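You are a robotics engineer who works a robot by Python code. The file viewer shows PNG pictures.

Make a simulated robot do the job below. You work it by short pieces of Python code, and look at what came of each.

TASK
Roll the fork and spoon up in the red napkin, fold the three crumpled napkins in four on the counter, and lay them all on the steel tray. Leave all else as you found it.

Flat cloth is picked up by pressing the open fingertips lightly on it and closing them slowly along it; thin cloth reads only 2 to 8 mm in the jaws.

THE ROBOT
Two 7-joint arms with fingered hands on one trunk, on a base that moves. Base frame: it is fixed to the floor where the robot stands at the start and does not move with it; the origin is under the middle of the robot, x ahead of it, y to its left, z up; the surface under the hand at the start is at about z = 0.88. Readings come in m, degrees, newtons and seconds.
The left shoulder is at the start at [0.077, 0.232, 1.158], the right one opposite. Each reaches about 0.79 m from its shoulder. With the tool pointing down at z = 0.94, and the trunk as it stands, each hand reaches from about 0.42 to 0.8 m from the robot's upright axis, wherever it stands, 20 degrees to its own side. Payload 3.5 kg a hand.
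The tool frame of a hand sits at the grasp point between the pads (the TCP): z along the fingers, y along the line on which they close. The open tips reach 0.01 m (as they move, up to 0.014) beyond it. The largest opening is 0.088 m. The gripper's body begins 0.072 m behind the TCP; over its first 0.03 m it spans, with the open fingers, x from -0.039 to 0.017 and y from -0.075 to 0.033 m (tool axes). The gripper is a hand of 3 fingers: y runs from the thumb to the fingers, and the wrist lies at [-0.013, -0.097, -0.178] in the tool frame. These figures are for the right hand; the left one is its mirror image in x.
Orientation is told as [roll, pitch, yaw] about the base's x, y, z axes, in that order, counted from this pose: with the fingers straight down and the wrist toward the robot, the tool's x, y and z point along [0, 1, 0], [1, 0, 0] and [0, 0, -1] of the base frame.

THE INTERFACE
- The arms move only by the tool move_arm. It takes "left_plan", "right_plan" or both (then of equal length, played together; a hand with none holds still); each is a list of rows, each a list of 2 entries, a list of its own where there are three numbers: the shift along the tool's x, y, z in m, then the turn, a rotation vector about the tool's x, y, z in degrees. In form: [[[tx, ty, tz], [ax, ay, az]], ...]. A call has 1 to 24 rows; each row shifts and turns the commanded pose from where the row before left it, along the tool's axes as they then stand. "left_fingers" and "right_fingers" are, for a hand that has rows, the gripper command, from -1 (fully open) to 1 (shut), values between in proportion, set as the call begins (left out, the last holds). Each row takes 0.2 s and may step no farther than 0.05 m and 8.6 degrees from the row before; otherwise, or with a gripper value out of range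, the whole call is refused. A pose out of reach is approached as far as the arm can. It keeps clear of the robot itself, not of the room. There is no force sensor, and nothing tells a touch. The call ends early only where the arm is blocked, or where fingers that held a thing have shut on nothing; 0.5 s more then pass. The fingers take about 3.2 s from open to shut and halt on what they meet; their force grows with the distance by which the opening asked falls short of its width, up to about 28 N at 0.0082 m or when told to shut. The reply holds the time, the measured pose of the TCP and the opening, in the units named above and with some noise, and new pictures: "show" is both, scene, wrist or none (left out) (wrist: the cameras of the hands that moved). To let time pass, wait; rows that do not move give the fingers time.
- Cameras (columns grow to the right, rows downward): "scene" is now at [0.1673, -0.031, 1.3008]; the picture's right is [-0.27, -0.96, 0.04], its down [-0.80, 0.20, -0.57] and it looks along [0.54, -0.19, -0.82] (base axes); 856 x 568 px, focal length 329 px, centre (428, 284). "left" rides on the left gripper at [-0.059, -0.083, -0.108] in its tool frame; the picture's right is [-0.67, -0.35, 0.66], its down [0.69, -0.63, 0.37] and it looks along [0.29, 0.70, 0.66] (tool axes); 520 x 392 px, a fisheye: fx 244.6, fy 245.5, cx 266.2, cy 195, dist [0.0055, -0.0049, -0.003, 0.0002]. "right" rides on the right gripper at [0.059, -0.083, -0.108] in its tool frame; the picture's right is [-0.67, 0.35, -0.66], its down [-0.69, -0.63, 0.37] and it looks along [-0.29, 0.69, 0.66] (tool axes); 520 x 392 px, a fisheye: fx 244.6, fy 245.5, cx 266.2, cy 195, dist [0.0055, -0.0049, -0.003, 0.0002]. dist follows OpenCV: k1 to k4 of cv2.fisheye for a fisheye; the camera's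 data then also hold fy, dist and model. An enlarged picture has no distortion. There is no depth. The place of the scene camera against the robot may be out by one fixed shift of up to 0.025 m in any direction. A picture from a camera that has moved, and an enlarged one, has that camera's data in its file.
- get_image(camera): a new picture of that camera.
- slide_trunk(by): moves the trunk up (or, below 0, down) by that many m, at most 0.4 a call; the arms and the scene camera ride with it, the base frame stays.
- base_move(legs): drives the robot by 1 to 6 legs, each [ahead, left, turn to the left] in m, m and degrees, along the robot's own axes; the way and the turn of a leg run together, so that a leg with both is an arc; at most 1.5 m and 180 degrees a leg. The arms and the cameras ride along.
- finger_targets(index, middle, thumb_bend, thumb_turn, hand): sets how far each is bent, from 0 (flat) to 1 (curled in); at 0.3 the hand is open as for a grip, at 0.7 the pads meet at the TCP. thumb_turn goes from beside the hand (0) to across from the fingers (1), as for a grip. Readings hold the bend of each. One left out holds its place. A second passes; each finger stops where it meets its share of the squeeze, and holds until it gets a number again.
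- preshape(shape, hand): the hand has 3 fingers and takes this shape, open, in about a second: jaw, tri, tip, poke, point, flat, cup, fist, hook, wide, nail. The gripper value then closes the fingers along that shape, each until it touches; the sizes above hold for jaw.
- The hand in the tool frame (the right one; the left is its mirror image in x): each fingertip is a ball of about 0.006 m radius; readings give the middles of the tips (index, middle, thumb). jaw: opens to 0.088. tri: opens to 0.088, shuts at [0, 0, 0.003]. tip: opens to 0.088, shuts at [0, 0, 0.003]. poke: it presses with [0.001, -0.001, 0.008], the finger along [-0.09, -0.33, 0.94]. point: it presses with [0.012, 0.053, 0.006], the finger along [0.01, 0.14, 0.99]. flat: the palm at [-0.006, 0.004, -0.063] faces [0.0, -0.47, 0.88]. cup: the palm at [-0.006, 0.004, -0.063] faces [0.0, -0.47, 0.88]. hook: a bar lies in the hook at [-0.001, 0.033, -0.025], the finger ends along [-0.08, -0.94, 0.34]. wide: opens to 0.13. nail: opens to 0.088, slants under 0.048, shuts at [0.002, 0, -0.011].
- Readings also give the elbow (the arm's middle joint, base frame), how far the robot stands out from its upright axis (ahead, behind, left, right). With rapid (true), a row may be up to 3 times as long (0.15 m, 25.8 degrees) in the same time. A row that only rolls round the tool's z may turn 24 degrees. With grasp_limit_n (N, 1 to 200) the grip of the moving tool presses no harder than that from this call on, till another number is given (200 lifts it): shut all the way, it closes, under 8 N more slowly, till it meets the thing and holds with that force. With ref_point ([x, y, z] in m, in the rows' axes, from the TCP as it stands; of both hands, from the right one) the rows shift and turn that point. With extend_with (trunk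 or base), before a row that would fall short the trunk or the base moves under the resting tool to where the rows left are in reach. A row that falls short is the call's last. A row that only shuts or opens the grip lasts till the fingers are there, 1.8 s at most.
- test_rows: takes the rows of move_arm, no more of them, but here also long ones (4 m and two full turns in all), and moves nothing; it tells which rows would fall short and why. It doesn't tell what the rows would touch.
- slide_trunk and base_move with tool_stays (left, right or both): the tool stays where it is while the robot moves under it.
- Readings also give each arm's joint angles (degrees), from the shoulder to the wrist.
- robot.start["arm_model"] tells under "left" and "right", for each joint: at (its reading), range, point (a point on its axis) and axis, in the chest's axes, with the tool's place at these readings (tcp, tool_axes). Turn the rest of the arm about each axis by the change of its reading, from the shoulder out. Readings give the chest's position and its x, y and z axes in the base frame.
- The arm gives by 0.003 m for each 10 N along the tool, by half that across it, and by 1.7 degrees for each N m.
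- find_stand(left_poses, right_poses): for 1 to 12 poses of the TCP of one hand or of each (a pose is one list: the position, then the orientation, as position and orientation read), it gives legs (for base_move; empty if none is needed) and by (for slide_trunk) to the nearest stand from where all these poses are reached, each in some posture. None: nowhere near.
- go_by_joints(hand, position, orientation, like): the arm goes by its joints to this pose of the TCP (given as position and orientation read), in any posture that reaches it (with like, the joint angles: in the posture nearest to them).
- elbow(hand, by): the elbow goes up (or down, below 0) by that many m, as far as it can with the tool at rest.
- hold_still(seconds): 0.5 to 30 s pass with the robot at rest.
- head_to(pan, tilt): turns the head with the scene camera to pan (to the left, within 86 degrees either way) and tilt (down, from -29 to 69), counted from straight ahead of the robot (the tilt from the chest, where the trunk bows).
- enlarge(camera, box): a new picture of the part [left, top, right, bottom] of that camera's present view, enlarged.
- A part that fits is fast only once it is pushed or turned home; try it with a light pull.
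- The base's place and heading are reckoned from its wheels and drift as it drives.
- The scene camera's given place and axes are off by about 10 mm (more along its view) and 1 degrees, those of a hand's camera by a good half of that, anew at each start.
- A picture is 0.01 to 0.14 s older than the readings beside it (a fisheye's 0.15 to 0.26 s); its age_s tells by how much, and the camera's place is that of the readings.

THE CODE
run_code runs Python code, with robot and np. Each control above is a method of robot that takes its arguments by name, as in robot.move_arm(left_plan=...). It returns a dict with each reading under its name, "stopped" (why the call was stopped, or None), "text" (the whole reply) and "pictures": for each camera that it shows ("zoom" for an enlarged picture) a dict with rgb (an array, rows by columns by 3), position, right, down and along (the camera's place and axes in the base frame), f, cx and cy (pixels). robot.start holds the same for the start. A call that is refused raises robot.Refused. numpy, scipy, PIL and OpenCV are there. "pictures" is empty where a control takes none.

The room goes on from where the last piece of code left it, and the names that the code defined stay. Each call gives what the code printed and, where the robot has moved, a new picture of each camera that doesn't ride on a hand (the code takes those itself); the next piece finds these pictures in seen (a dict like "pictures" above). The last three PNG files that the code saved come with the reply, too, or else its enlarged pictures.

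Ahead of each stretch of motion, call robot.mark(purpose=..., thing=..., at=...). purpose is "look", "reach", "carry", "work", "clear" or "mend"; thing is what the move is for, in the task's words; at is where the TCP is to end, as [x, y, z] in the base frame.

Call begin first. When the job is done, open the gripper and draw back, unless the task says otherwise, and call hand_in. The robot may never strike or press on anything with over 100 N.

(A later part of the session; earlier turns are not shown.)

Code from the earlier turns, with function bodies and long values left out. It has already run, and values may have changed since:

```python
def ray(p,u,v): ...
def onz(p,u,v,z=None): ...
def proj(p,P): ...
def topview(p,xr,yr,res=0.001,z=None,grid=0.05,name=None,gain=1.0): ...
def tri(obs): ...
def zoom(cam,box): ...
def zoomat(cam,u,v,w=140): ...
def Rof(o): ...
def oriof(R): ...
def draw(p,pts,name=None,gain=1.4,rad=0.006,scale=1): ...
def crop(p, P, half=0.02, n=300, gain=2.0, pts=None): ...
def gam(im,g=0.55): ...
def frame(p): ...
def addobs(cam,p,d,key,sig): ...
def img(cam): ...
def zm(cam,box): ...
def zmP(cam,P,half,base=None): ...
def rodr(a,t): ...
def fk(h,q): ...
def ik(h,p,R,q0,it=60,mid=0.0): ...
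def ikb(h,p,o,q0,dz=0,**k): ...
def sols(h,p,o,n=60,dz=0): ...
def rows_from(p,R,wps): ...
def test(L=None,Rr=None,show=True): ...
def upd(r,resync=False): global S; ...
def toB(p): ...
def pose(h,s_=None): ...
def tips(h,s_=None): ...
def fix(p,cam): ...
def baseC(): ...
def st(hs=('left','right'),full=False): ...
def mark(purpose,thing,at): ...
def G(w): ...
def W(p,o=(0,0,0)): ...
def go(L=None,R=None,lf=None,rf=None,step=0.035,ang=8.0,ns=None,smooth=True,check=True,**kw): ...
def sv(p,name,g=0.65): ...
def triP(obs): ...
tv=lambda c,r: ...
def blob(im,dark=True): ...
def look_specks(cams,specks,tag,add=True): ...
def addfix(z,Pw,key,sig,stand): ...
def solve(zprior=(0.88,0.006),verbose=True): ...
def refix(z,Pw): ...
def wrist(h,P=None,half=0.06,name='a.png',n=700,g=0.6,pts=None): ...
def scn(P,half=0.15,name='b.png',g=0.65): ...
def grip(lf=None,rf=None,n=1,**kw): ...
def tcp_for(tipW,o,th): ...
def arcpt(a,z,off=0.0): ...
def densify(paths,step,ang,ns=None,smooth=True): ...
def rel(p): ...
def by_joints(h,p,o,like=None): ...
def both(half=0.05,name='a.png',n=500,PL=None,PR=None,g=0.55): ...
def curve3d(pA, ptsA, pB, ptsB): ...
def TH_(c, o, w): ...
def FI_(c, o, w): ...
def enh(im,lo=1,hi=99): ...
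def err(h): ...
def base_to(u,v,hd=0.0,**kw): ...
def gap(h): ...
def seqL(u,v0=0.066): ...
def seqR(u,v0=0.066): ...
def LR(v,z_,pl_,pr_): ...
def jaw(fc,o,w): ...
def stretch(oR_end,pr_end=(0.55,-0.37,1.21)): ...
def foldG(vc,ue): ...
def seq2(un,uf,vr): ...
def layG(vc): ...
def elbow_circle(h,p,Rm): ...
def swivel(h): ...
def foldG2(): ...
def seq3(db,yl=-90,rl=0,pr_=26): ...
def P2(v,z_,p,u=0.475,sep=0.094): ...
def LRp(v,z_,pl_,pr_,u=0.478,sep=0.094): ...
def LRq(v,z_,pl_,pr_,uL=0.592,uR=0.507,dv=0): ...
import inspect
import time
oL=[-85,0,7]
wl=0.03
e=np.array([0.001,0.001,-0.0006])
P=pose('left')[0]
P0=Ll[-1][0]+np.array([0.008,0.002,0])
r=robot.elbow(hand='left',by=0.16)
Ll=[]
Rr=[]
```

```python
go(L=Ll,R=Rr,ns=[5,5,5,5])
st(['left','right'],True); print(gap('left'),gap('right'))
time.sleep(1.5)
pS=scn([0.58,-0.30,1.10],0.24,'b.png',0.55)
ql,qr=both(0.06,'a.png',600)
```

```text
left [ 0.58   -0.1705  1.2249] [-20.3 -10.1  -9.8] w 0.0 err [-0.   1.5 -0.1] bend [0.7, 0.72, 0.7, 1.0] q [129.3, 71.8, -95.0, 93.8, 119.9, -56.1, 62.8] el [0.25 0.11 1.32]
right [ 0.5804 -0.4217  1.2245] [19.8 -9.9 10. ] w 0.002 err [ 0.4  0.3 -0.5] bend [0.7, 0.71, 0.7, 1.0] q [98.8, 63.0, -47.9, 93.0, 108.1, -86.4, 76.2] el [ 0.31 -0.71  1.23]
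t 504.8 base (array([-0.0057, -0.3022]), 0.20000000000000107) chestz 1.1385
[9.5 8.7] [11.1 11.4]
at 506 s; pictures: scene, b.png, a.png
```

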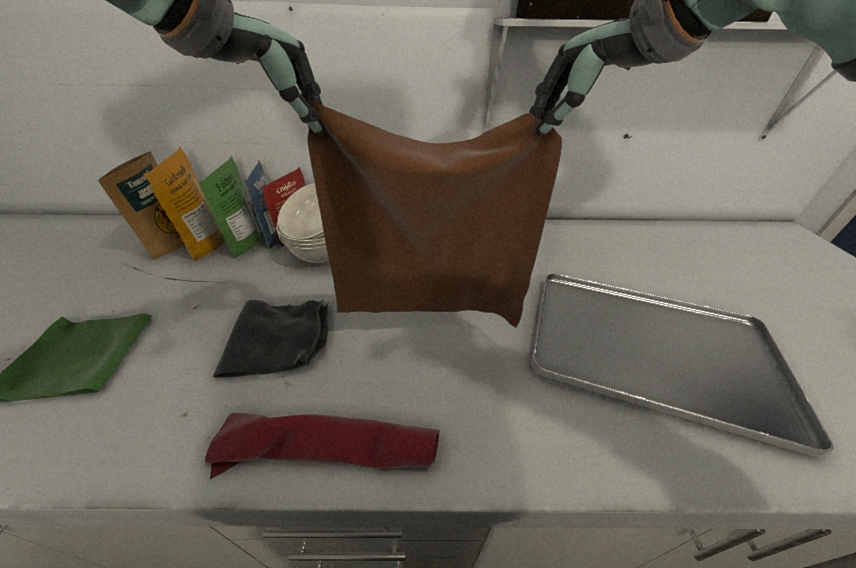

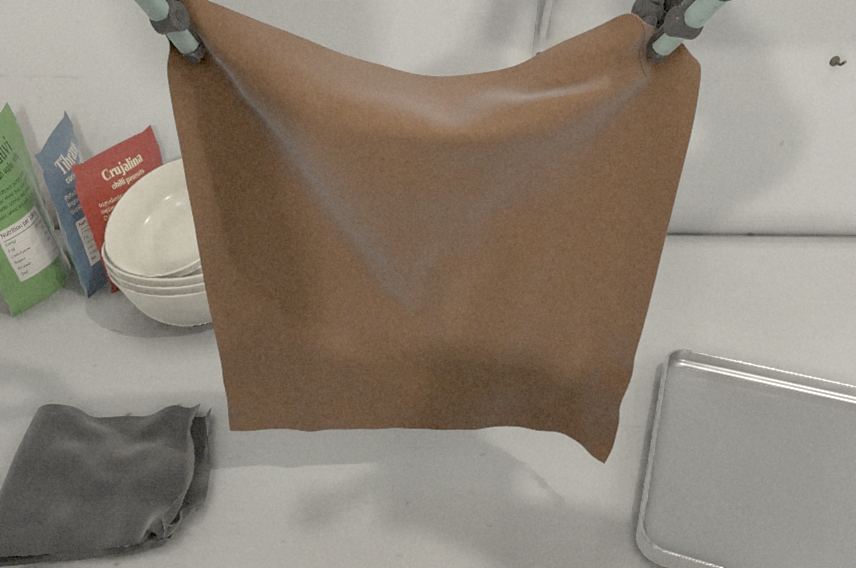

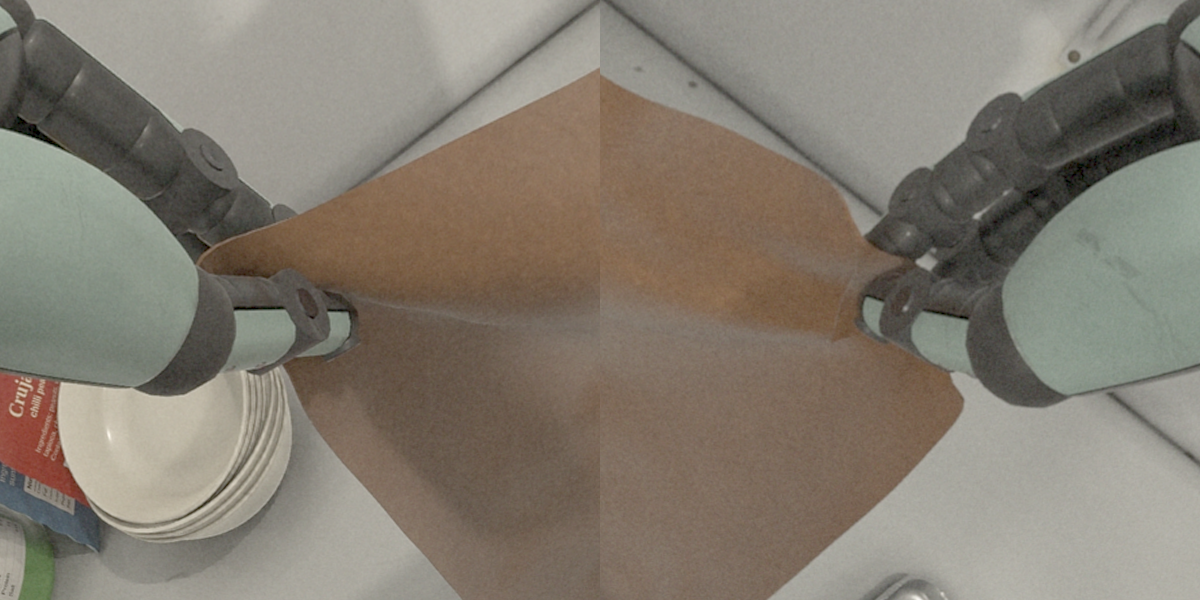

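```python
ql,iml=wrist('left',[0.58,-0.30,0.95],0.22,'a.png',700,0.55)
qr,imr=wrist('right',[0.58,-0.30,0.95],0.22,'c.png',700,0.55)
pS=scn([0.58,-0.30,0.95],0.22,'b.png',0.55)
```

```text
at 506 s; pictures: a.png, c.png, b.png
```

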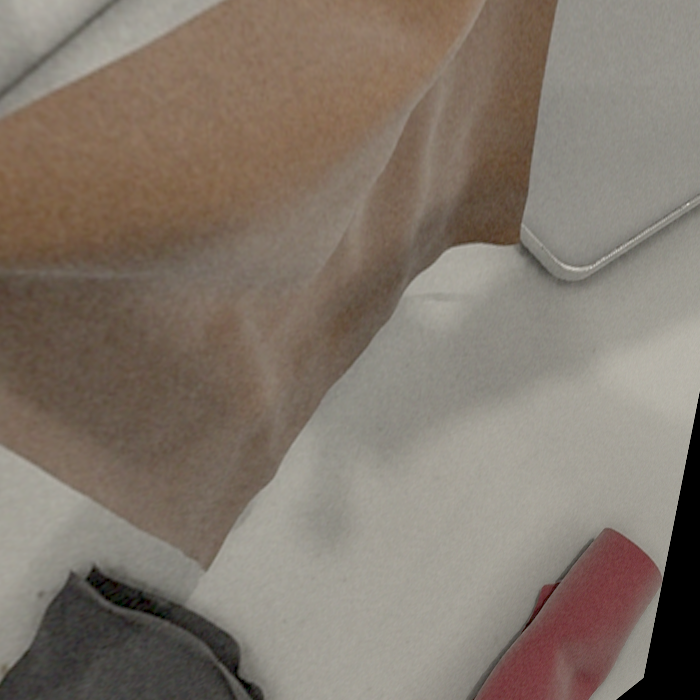

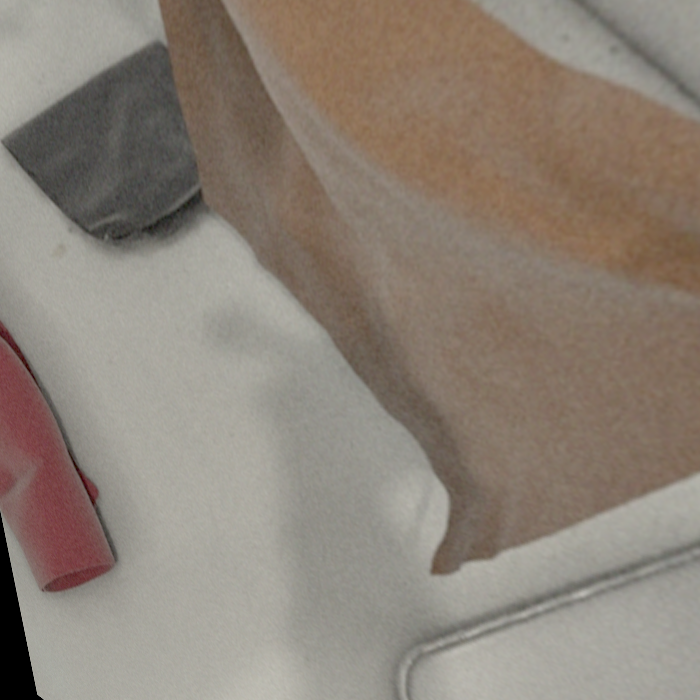

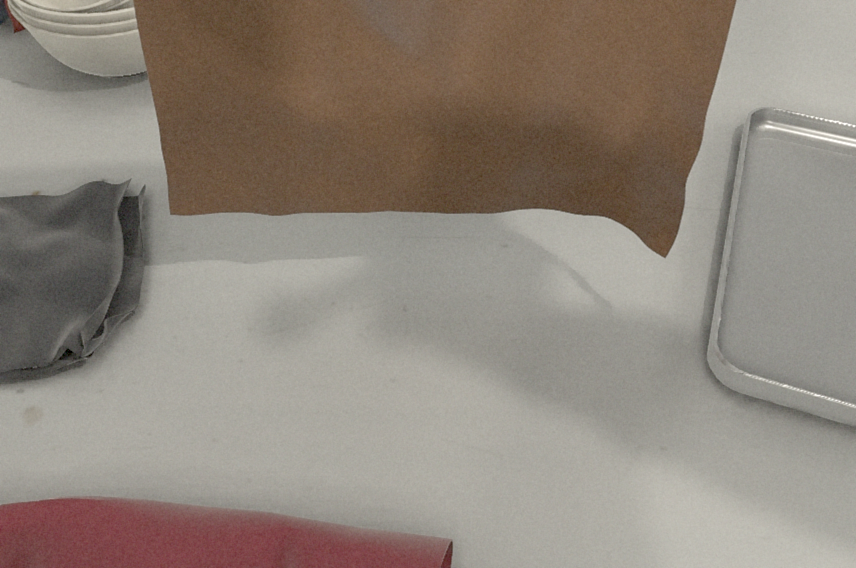

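```python
print('LL',tri([(pS,171,214),(ql,206,571)]))
print('LR',tri([(pS,666,257),(ql,520,244),(qr,431,573)]))
print('LRb',tri([(pS,600,216),(ql,455,245),(qr,445,488)]))
print('tray NL',tri([(pS,722,368),(ql,570,270),(qr,408,655)]))
print('tray edge',[onz(pS,x,y,0.90) for x,y in ((709,345),(725,230),(743,125))])
print('grey',[onz(pS,x,y,0.885) for x,y in ((145,186),(143,260),(135,312),(95,352))])
```

```text
LL (array([ 0.5675, -0.1475,  0.9445]), array([0.0011, 0.0011]))
LR (array([ 0.5355, -0.4326,  0.9481]), array([0.0011, 0.0022, 0.0013]))
LRb (array([ 0.5702, -0.4022,  0.9488]), array([0.0023, 0.0025, 0.0028]))
tray NL (array([ 0.5009, -0.4653,  0.8988]), array([0.0019, 0.0023, 0.004 ]))
tray edge [array([ 0.5138, -0.4619,  0.9   ]), array([ 0.6062, -0.4936,  0.9   ]), array([ 0.7155, -0.5335,  0.9   ])]
grey [array([ 0.6548, -0.101 ,  0.885 ]), array([ 0.5853, -0.1167,  0.885 ]), array([ 0.5429, -0.1223,  0.885 ]), array([ 0.5129, -0.1066,  0.885 ])]
at 506 s; pictures: none, as the robot has not moved
```

```python
def pair(u,z,pitch=-10,roll=20,yaw=10,vl=-0.169,vr=-0.422,du=0.0):
    return W([u+du,vl,z],[-roll,pitch,-yaw]),W([u-du,vr,z],[roll,pitch,yaw])
pp=[pair(0.66,1.20),pair(0.675,1.165),pair(0.645,1.143),pair(0.59,1.125),pair(0.545,1.105)]
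Ll=[a for a,b in pp];Rr=[b for a,b in pp]
test(Ll,Rr)
mark('work','brown crumpled napkin',Ll[-1][0])
go(L=Ll,R=Rr,ns=[4,4,3,3,3])
st(['left','right'],True); print(gap('left'),gap('right'))
ql,iml=wrist('left',[0.60,-0.30,0.90],0.22,'a.png',700,0.55)
qr,imr=wrist('right',[0.60,-0.33,0.90],0.2,'c.png',700,0.55)
pS=scn([0.58,-0.30,0.95],0.22,'b.png',0.55)
```

```text
ok
left [ 0.5451 -0.1685  1.1054] [-20.3 -10.2  -9.8] w 0.0 err [0.1 0.5 0.4] bend [0.7, 0.72, 0.7, 1.0] q [122.6, 77.4, -102.8, 114.2, 91.2, -40.9, 80.5] el [0.25 0.14 1.29]
right [ 0.5445 -0.4202  1.1051] [19.8 -9.9 10. ] w 0.002 err [-0.5  1.8  0.1] bend [0.7, 0.71, 0.7, 1.0] q [81.9, 68.3, -48.2, 113.7, 91.6, -74.9, 84.4] el [ 0.29 -0.75  1.17]
t 510.0 base (array([-0.0057, -0.3022]), 0.20000000000000107) chestz 1.1391
[9.5 8.7] [11.1 11.4]
at 510 s; pictures: scene, a.png, c.png, b.png
```

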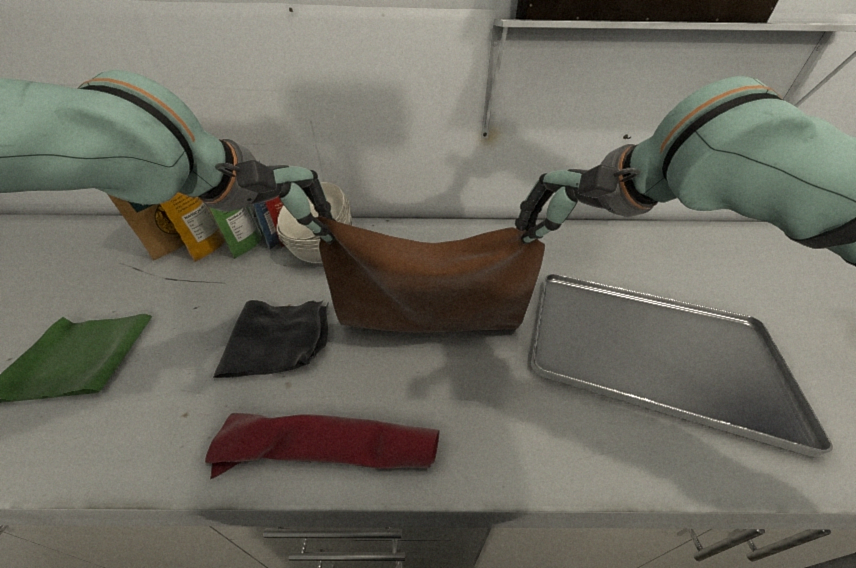

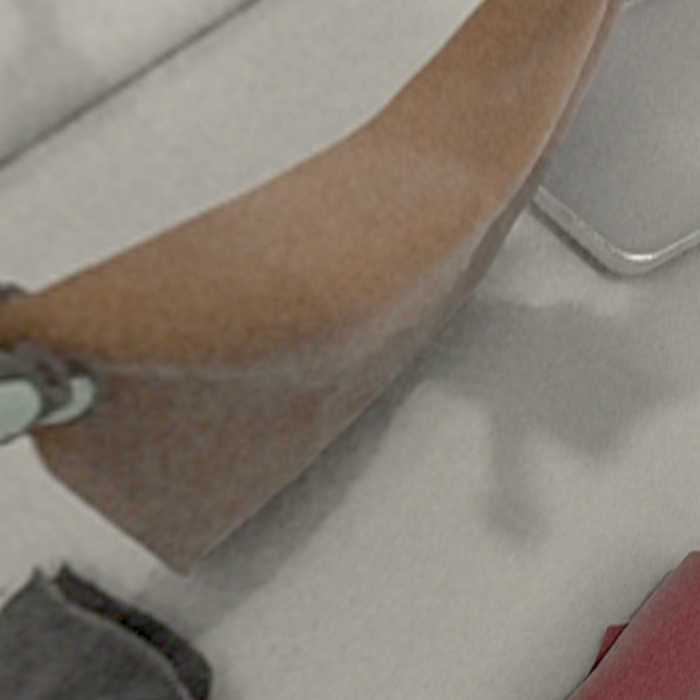

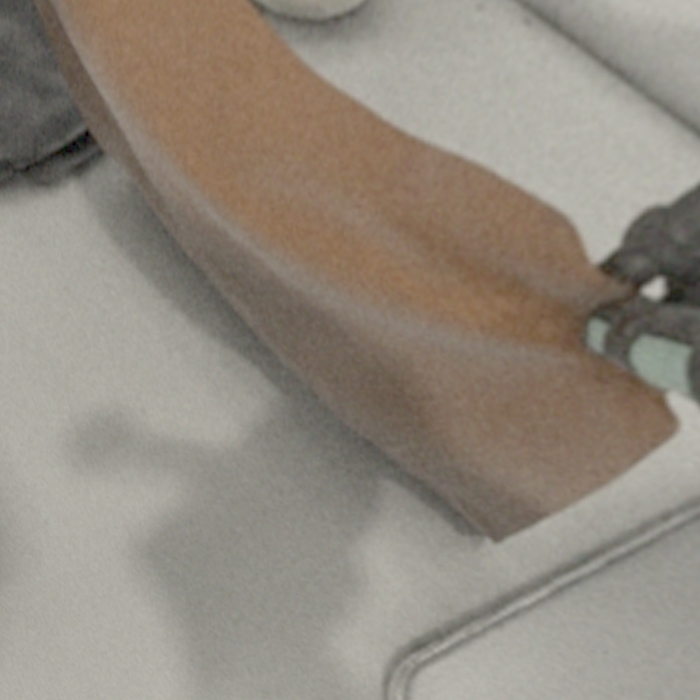

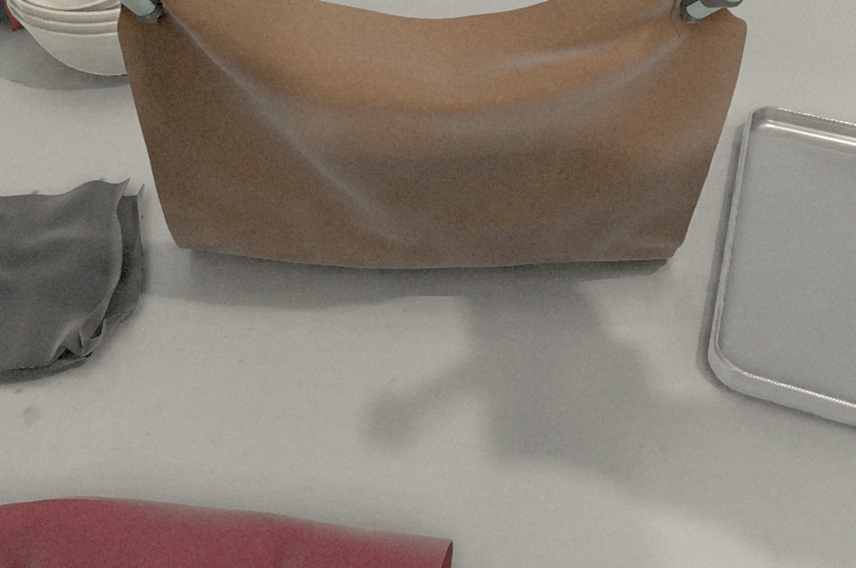

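```python
pp=[pair(0.475,1.045,-3),pair(0.42,0.99,5)]
Ll=[a for a,b in pp];Rr=[b for a,b in pp]
test(Ll,Rr)
mark('work','brown crumpled napkin',Ll[-1][0])
go(L=Ll,R=Rr,ns=[4,4])
st(['left','right'],True); print(gap('left'),gap('right'))
pS=scn([0.55,-0.30,0.90],0.24,'b.png',0.55)
ql,qr=both(0.14,'a.png',650,PL=[0.58,-0.20,0.885],PR=[0.58,-0.40,0.885])
```

```text
ok
left [ 0.4199 -0.1684  0.9902] [-19.9   5.2 -10. ] w 0.0 err [-0.1  0.6  0.2] bend [0.7, 0.72, 0.7, 1.0] q [116.8, 81.0, -108.6, 136.1, 79.4, -46.2, 101.3] el [0.24 0.16 1.27]
right [ 0.42   -0.4206  0.9896] [20.   4.9 10.1] w 0.002 err [-0.   1.4 -0.4] bend [0.7, 0.71, 0.7, 1.0] q [71.6, 74.4, -54.1, 135.9, 89.0, -76.6, 101.8] el [ 0.26 -0.78  1.15]
t 513.1 base (array([-0.0057, -0.3022]), 0.20000000000000107) chestz 1.1391
[9.5 8.9] [11.1 11.4]
at 513 s; pictures: scene, b.png, a.png
```

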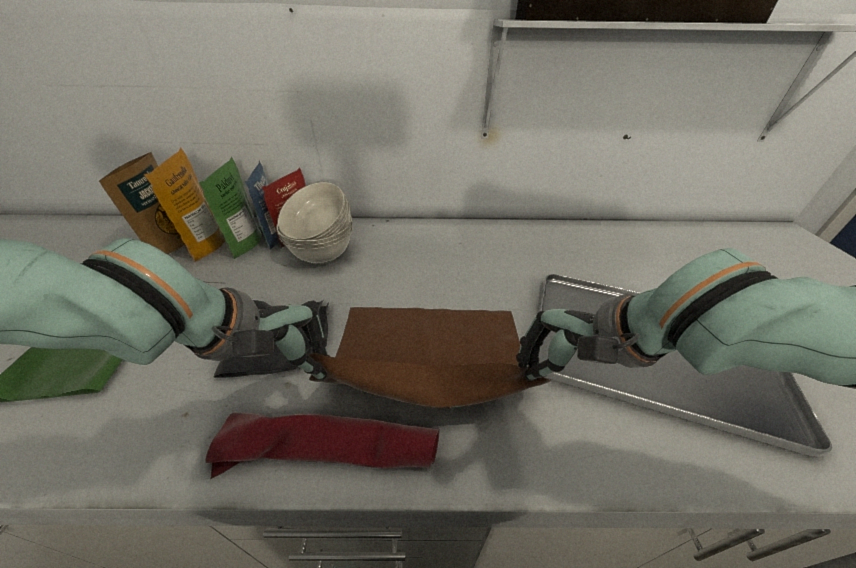

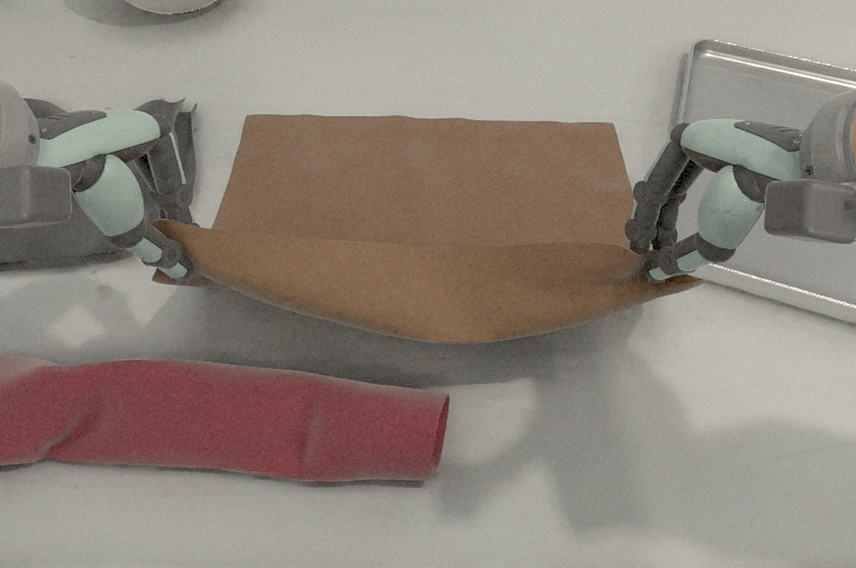

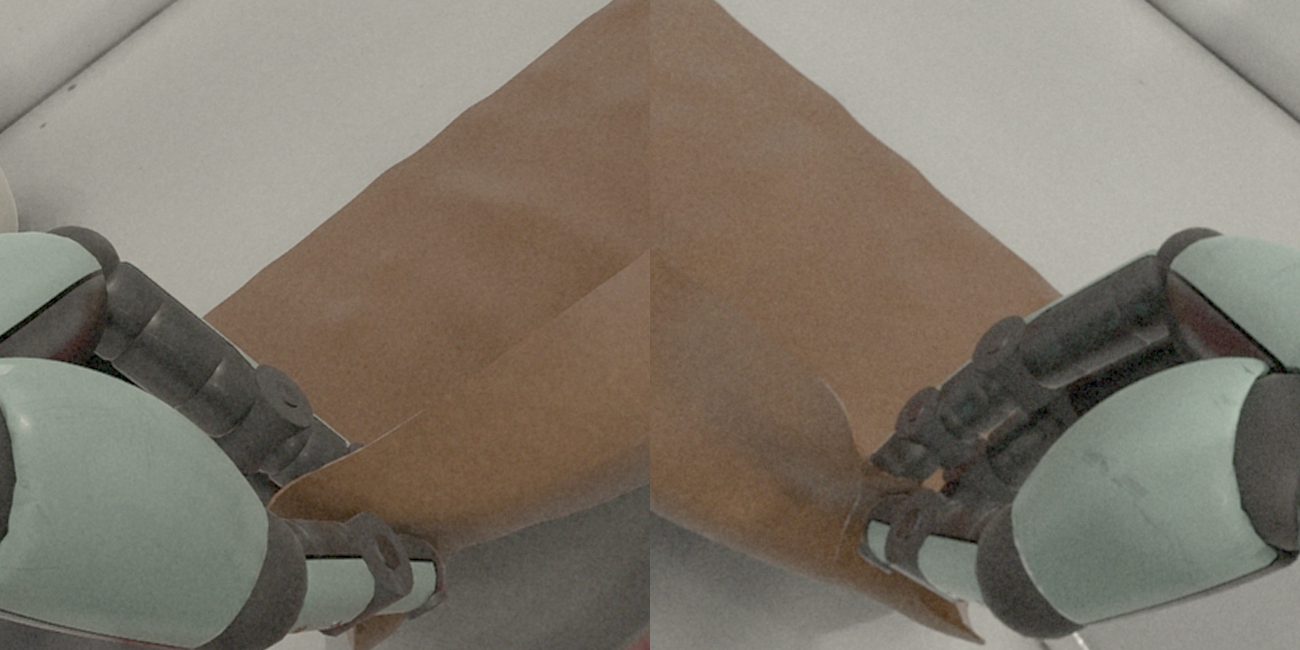

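```python
print(onz(pS,247,115,0.882),onz(pS,613,123,0.882),onz(pS,214,225,0.882),onz(pS,632,190,0.882))
print([onz(ql,x,y,0.882) for x,y in ((205,317),(385,172),(610,3))])
print([onz(qr,x-650,y,0.882) for x,y in ((1058,294),(905,160),(715,3))])
```

```text
[ 0.6451 -0.1457  0.882 ] [ 0.6427 -0.4559  0.882 ] [ 0.5293 -0.144   0.882 ] [ 0.5692 -0.4572  0.882 ]
[array([ 0.6394, -0.1602,  0.882 ]), array([ 0.641 , -0.2745,  0.882 ]), array([ 0.6352, -0.4181,  0.882 ])]
[array([ 0.6359, -0.4198,  0.882 ]), array([ 0.6406, -0.3201,  0.882 ]), array([ 0.6408, -0.1966,  0.882 ])]
at 513 s; pictures: none, as the robot has not moved
```

```python
pp=[pair(0.402,0.987,6,vl=-0.163,vr=-0.417)]
mark('work','brown crumpled napkin',[0.57,-0.165,0.96])
go(L=[pp[0][0]],R=[pp[0][1]],ns=[2])
pS=scn([0.55,-0.30,0.90],0.24,'b.png',0.55)
print(gap('left'),gap('right'))
```

```text
[9.5 8.9] [11.1 11.4]
at 514 s; pictures: scene, b.png
```

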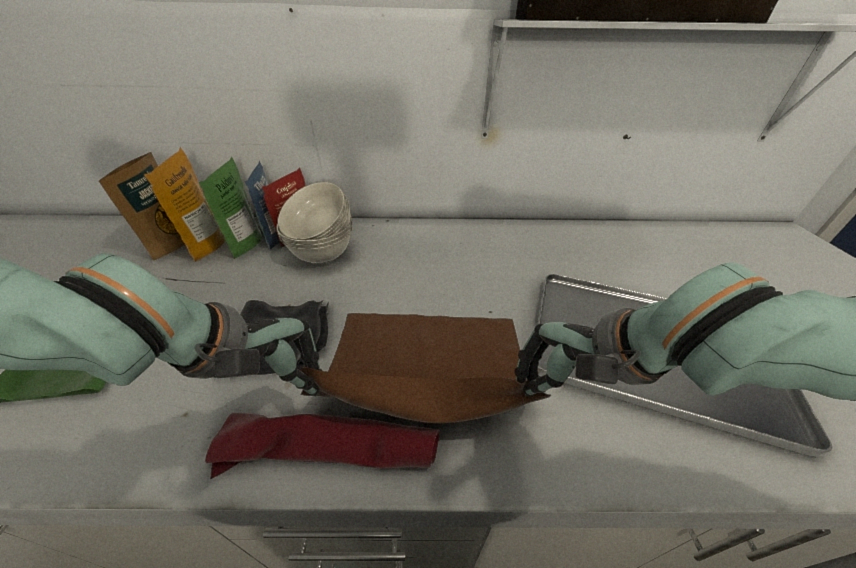

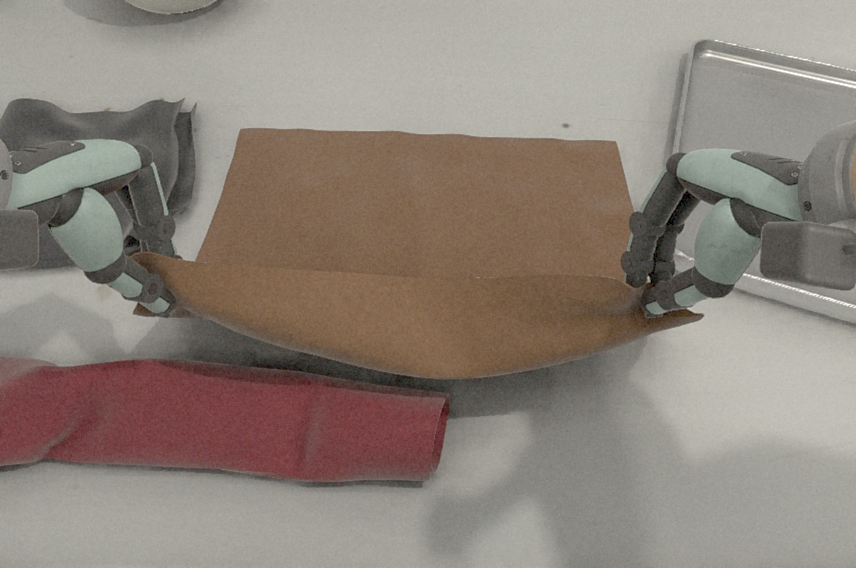

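```python
FL=onz(pS,241,129,0.882)-[0.005,0,0]; FR=onz(pS,616,142,0.882)-[0.005,0,0]; print(FL,FR,onz(pS,198,260,0.882),onz(pS,634,205,0.882))
vl=FL[1]-0.019-0.001; vr=FR[1]+0.032-0.001
vl,vr=(vl+vr)/2+0.128,(vl+vr)/2-0.128
um=(FL[0]+FR[0])/2; du=(FL[0]-FR[0])/2*0.85
pp=[pair(um-0.135,0.99,15,20,6,vl,vr,du),pair(um-0.055,0.958,28,22,2,vl,vr,du),pair(um-0.024,0.918,35,24,0,vl,vr,du)]
Ll=[a for a,b in pp];Rr=[b for a,b in pp]
print(Ll[-1][0],Rr[-1][0])
test(Ll,Rr)
mark('work','brown crumpled napkin',Ll[-1][0])
go(L=Ll,R=Rr,ns=[4,4,4])
st(['left','right'],True); print(gap('left'),gap('right'))
pS=scn([0.55,-0.30,0.90],0.24,'b.png',0.55)
ql,qr=both(0.07,'a.png',650)
```

```text
[ 0.6234 -0.144   0.882 ] [ 0.6154 -0.4543  0.882 ] [ 0.499  -0.1397  0.882 ] [ 0.5546 -0.4557  0.882 ]
[ 0.5988 -0.1656  0.918 ] [ 0.592  -0.4216  0.918 ]
ok
left [ 0.5989 -0.1655  0.9179] [-24.   34.9  -0.1] w 0.0 err [ 0.1  0.2 -0.1] bend [0.69, 0.72, 0.7, 1.0] q [99.0, 47.0, -100.2, 63.3, 144.3, -68.9, 58.5] el [0.36 0.04 1.18]
right [ 0.5922 -0.4194  0.9171] [24.  35.1  0. ] w 0.002 err [ 0.1  2.2 -0.9] bend [0.7, 0.71, 0.7, 1.0] q [80.6, 44.0, -62.4, 66.0, 120.4, -89.8, 76.4] el [ 0.35 -0.65  1.11]
t 517.0 base (array([-0.0057, -0.3022]), 0.20000000000000107) chestz 1.1395
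[ 8.6 10. ] [11.1 11.4]
at 517 s; pictures: scene, b.png, a.png
```

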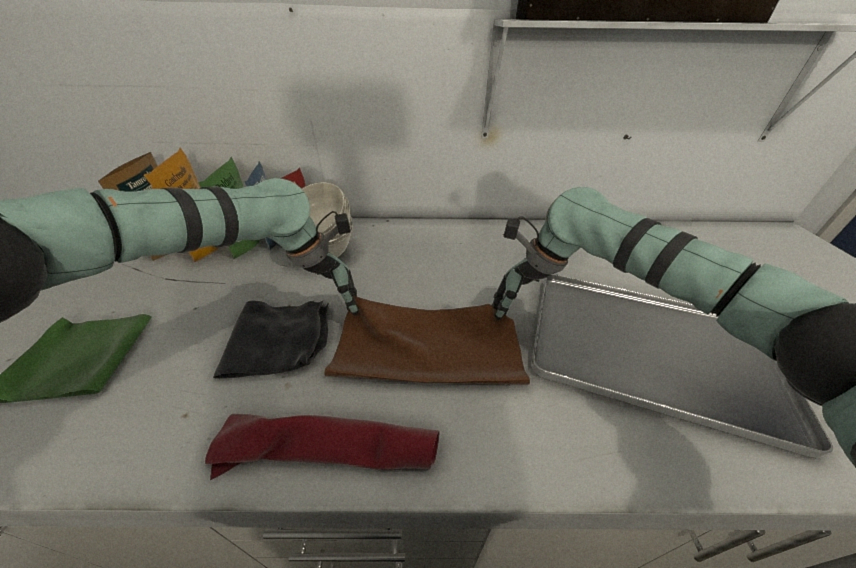

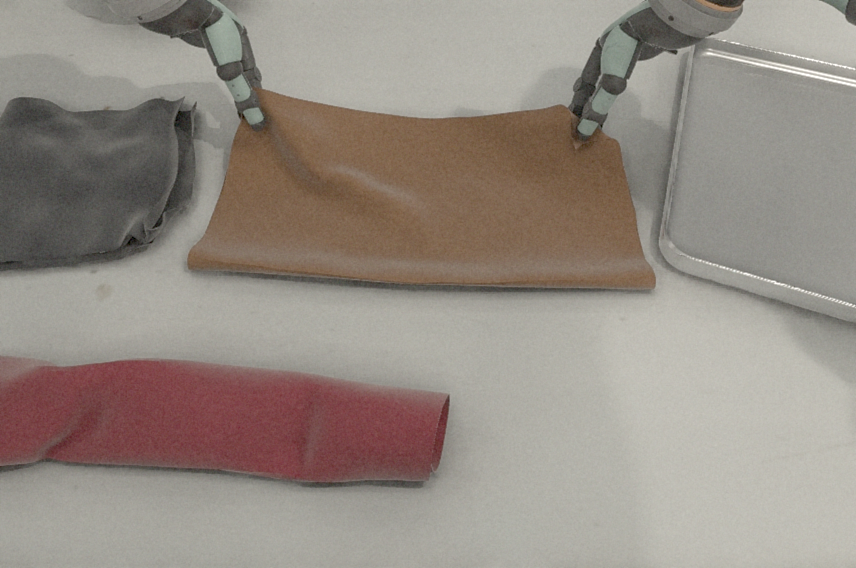

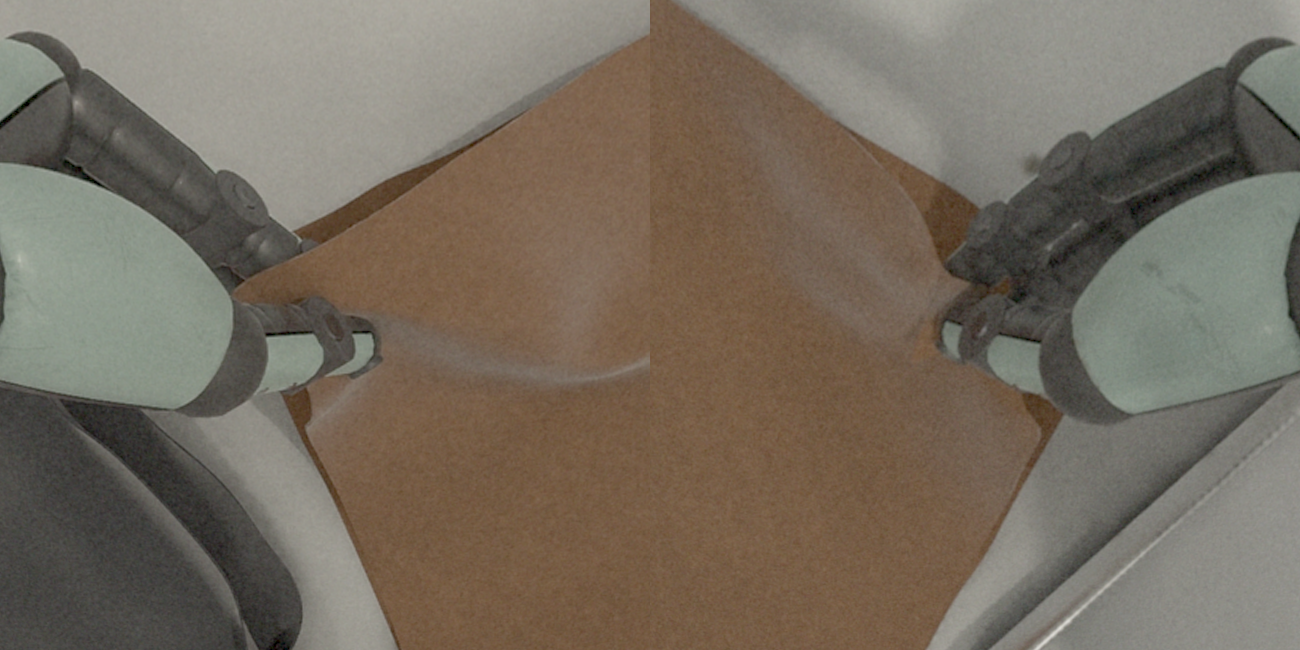

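```python
print([onz(pS,x,y,0.887)-[0.005,0,0] for x,y in ((190,266),(420,283),(655,286))])
print([onz(ql,x,y,0.882) for x,y in ((297,230),(390,180),(283,398),(345,530))])
print([onz(qr,x-650,y,0.882) for x,y in ((975,205),(870,142),(1062,415),(1000,540))])
```

```text
[array([ 0.4848, -0.1375,  0.887 ]), array([ 0.4745, -0.2952,  0.887 ]), array([ 0.4753, -0.4535,  0.887 ])]
[array([ 0.6248, -0.168 ,  0.882 ]), array([ 0.6246, -0.1961,  0.882 ]), array([ 0.5866, -0.1431,  0.882 ]), array([ 0.5469, -0.141 ,  0.882 ])]
[array([ 0.6196, -0.4073,  0.882 ]), array([ 0.6204, -0.3759,  0.882 ]), array([ 0.5822, -0.4547,  0.882 ]), array([ 0.5449, -0.4563,  0.882 ])]
at 517 s; pictures: none, as the robot has not moved
```

```python
a,b=pair(um-0.023,0.905,36,24,0,vl,vr,du)
mark('clear','brown crumpled napkin',[0.66,-0.15,0.96])
go(L=[a],R=[b],ns=[2])
grip(lf=G(0.018),rf=G(0.018))
ql,qr=both(0.05,'c.png',600)
Ll=[W(a[0]+[0.035,0.010,0.002],[-24,36,0]),W(a[0]+[0.055,0.018,0.025],[-22,32,-5]),W(a[0]+[0.05,0.02,0.075],[-15,20,-20])]
Rr=[W(b[0]+[0.035,-0.018,-0.003],[24,36,0]),W(b[0]+[0.055,-0.028,0.025],[22,32,5]),W(b[0]+[0.04,-0.03,0.075],[15,20,20])]
go(L=Ll,R=Rr,ns=[4,2,3])
st(['left','right'],True)
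pS=scn([0.55,-0.30,0.90],0.22,'b.png',0.55)
ql,qr=both(0.11,'a.png',650,PL=[0.58,-0.18,0.885],PR=[0.57,-0.42,0.885])
```

```text
left [ 0.6499 -0.1451  0.9803] [-15.1  19.8 -20. ] w 0.0196 err [0.1 0.6 0.3] bend [0.62, 0.61, 0.61, 1.0] q [95.9, 43.1, -77.5, 50.2, 130.6, -83.4, 36.2] el [0.36 0.03 1.17]
right [ 0.6317 -0.4496  0.9795] [14.7 20.  19.8] w 0.0192 err [-1.4  2.  -0.5] bend [0.62, 0.62, 0.62, 1.0] q [86.3, 43.7, -57.2, 59.8, 116.7, -93.9, 47.8] el [ 0.36 -0.64  1.14]
t 522.0 base (array([-0.0057, -0.3022]), 0.20000000000000107) chestz 1.1388
at 522 s; pictures: scene, c.png, b.png, a.png
```

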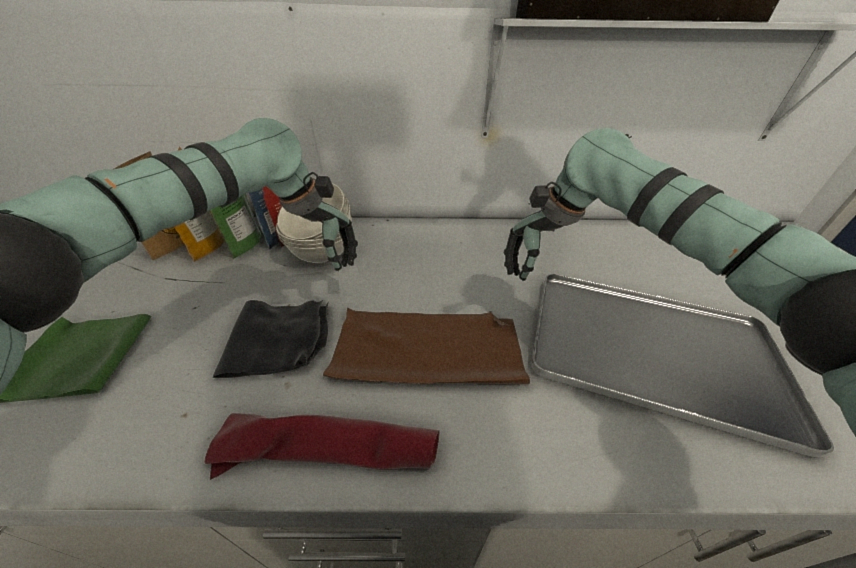

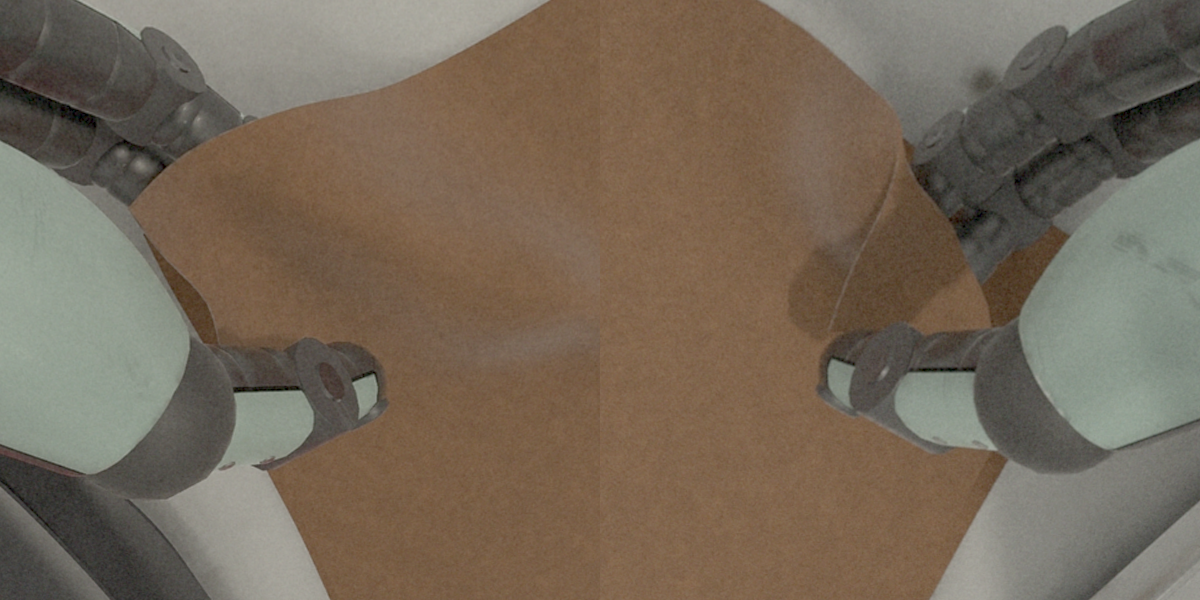

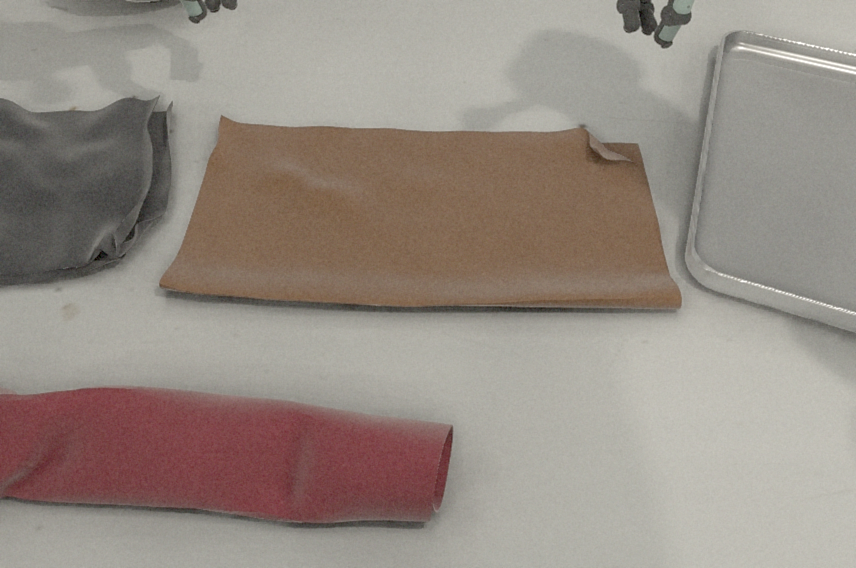

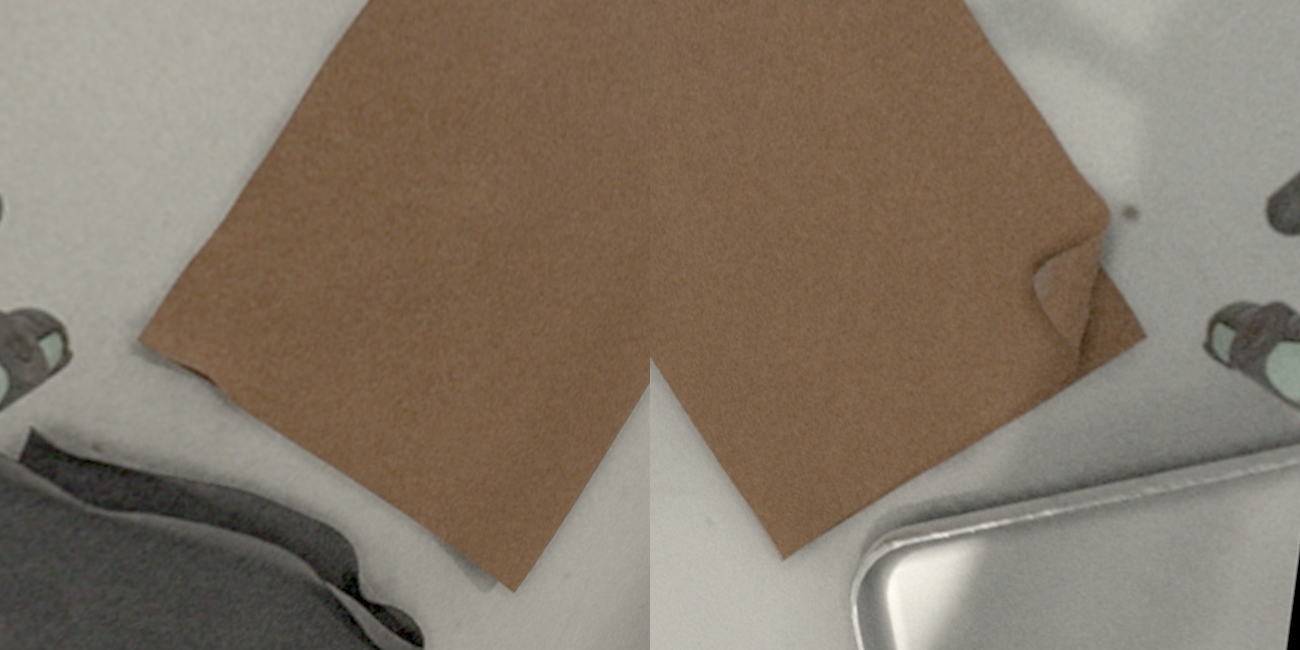

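```python
print('L far',onz(ql,137,340,0.885),'L near',onz(ql,515,591,0.888),'mid',onz(ql,330,465,0.884))
print('R far',onz(qr,1146-650,336,0.882),'R near',onz(qr,784-650,559,0.888),'mid',onz(qr,950-650,456,0.884))
print('tray',[onz(qr,x-650,y,0.899) for x,y in ((855,600),(870,555),(900,533),(1050,497),(1290,447))])
print('grey',[onz(ql,x,y,0.884) for x,y in ((32,427),(120,468),(250,492),(340,535),(420,630))])
q2,im=wrist('right',[0.605,-0.435,0.888],0.04,'a.png',700,0.5)
p2=scn([0.605,-0.435,0.888],0.045,'b.png',0.5)
```

```text
L far [ 0.6301 -0.1433  0.885 ] L near [ 0.4761 -0.1363  0.888 ] mid [ 0.5536 -0.1405  0.884 ]
R far [ 0.6169 -0.4538  0.882 ] R near [ 0.4734 -0.4528  0.888 ] mid [ 0.5391 -0.4531  0.884 ]
tray [array([ 0.4913, -0.4748,  0.899 ]), array([ 0.503 , -0.4651,  0.899 ]), array([ 0.515 , -0.4642,  0.899 ]), array([ 0.5619, -0.4793,  0.899 ]), array([ 0.6333, -0.5046,  0.899 ])]
grey [array([ 0.6435, -0.1025,  0.884 ]), array([ 0.6129, -0.105 ,  0.884 ]), array([ 0.5722, -0.1193,  0.884 ]), array([ 0.5383, -0.1221,  0.884 ]), array([ 0.497, -0.108,  0.884])]
at 522 s; pictures: a.png, b.png
```

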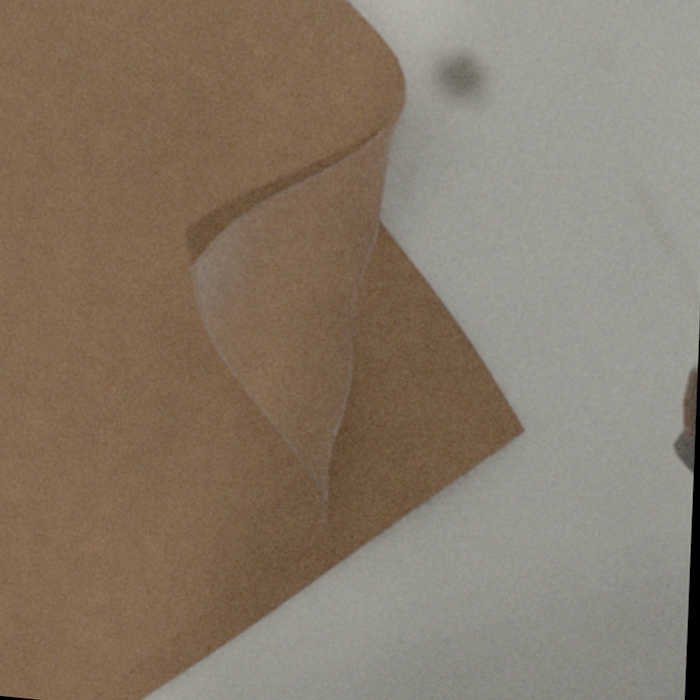

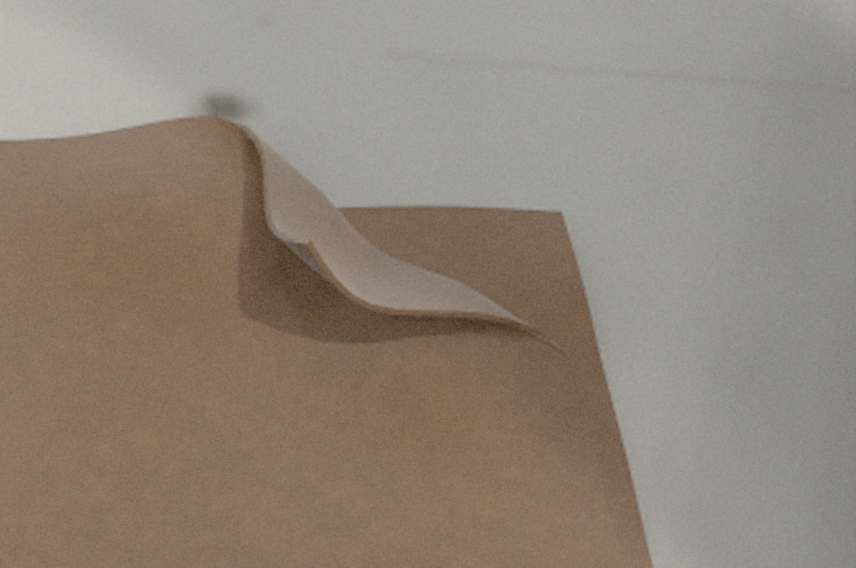

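```python
print('tip',tri([(q2,197,275),(p2,310,242)]),'a',tri([(q2,390,125),(p2,245,125)]),'b',tri([(q2,327,500),(p2,545,335)]))
Rs=[W([0.590,-0.408,0.93],[3,5,35]),W([0.586,-0.408,0.8945],[0,0,40]),W([0.632,-0.458,0.893],[0,0,40]),W([0.625,-0.455,0.93],[0,0,45]),W([0.55,-0.31,0.96],[0,0,70]),W([0.491,-0.172,0.92],[0,0,90])]
Ls=[W([0.635,-0.13,0.98],[-10,12,-40]),W([0.62,-0.12,0.975],[-5,5,-60])]+[W([0.61,-0.115,0.97],[0,0,-72])]*4
test(Ls,Rs)
Lf=[W([0.598,-0.17,0.895],[0,0,-72]),W([0.598,-0.29,0.965],[0,10,-80]),W([0.596,-0.42,0.908],[0,30,-85])]
Rf=[W([0.491,-0.184,0.955],[0,0,90]),W([0.491,-0.29,0.965],[0,-10,90]),W([0.489,-0.41,0.908],[0,-28,90])]
test(Ls[-1:]+Lf,Rs[-1:]+Rf)
```

```text
tip (array([ 0.5949, -0.4179,  0.9033]), array([0.0012, 0.0012])) a (array([ 0.6229, -0.4155,  0.8941]), array([0.0012, 0.0012])) b (array([ 0.5932, -0.4466,  0.8903]), array([0.0008, 0.0008]))
ok
left hand would fall short: row 4 (row 4: the arm is stretched; short by 0.062 m and 9.0 degrees; no clear posture reaches the last pose from here; it does with the base 0.071 m ahead and -0.071 to the left; with extend_with the robot looks for a place from which the rows are in reach)
at 522 s; pictures: scene
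```

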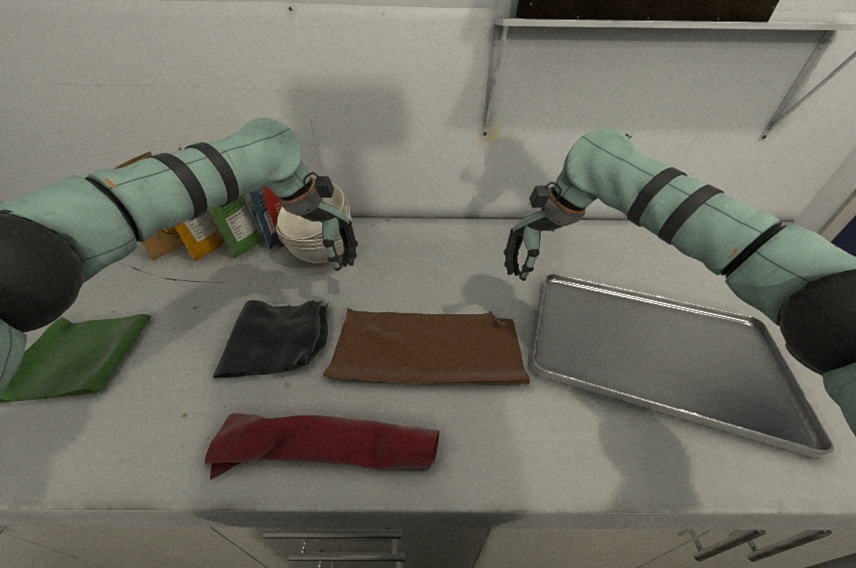

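```python
mark('reach','brown crumpled napkin',[0.586,-0.408,0.8945])
r=base_to(-0.003,-0.385,tool_stays='both')
st(['left','right'],True)
q2,im=wrist('right',[0.605,-0.435,0.888],0.04,'a.png',700,0.5)
print(proj(q2,[0.6169,-0.4538,0.882]))
Lf=[W([0.598,-0.17,0.895],[0,0,-72]),W([0.598,-0.29,0.965],[3,8,-80]),W([0.596,-0.42,0.908],[6,20,-85])]
test(Ls,Rs)
test(Ls[-1:]+Lf,Rs[-1:]+Rf)
```

```text
left [ 0.6491 -0.1444  0.98  ] [-15.2  19.8 -20.2] w 0.0196 err [0. 0. 0.] bend [0.62, 0.61, 0.61, 1.0] q [91.9, 51.0, -73.8, 49.7, 132.6, -87.2, 28.7] el [ 0.35 -0.02  1.17]
right [ 0.6322 -0.4493  0.9802] [14.7 20.1 20.2] w 0.0192 err [0. 0. 0.] bend [0.62, 0.62, 0.62, 1.0] q [90.5, 33.6, -59.3, 55.7, 113.6, -92.5, 53.5] el [ 0.38 -0.67  1.14]
t 524.7 base (array([ 0.0046, -0.3845]), 0.0) chestz 1.1389
[517.8102 428.1516]
ok
ok
at 525 s; pictures: scene, a.png
```

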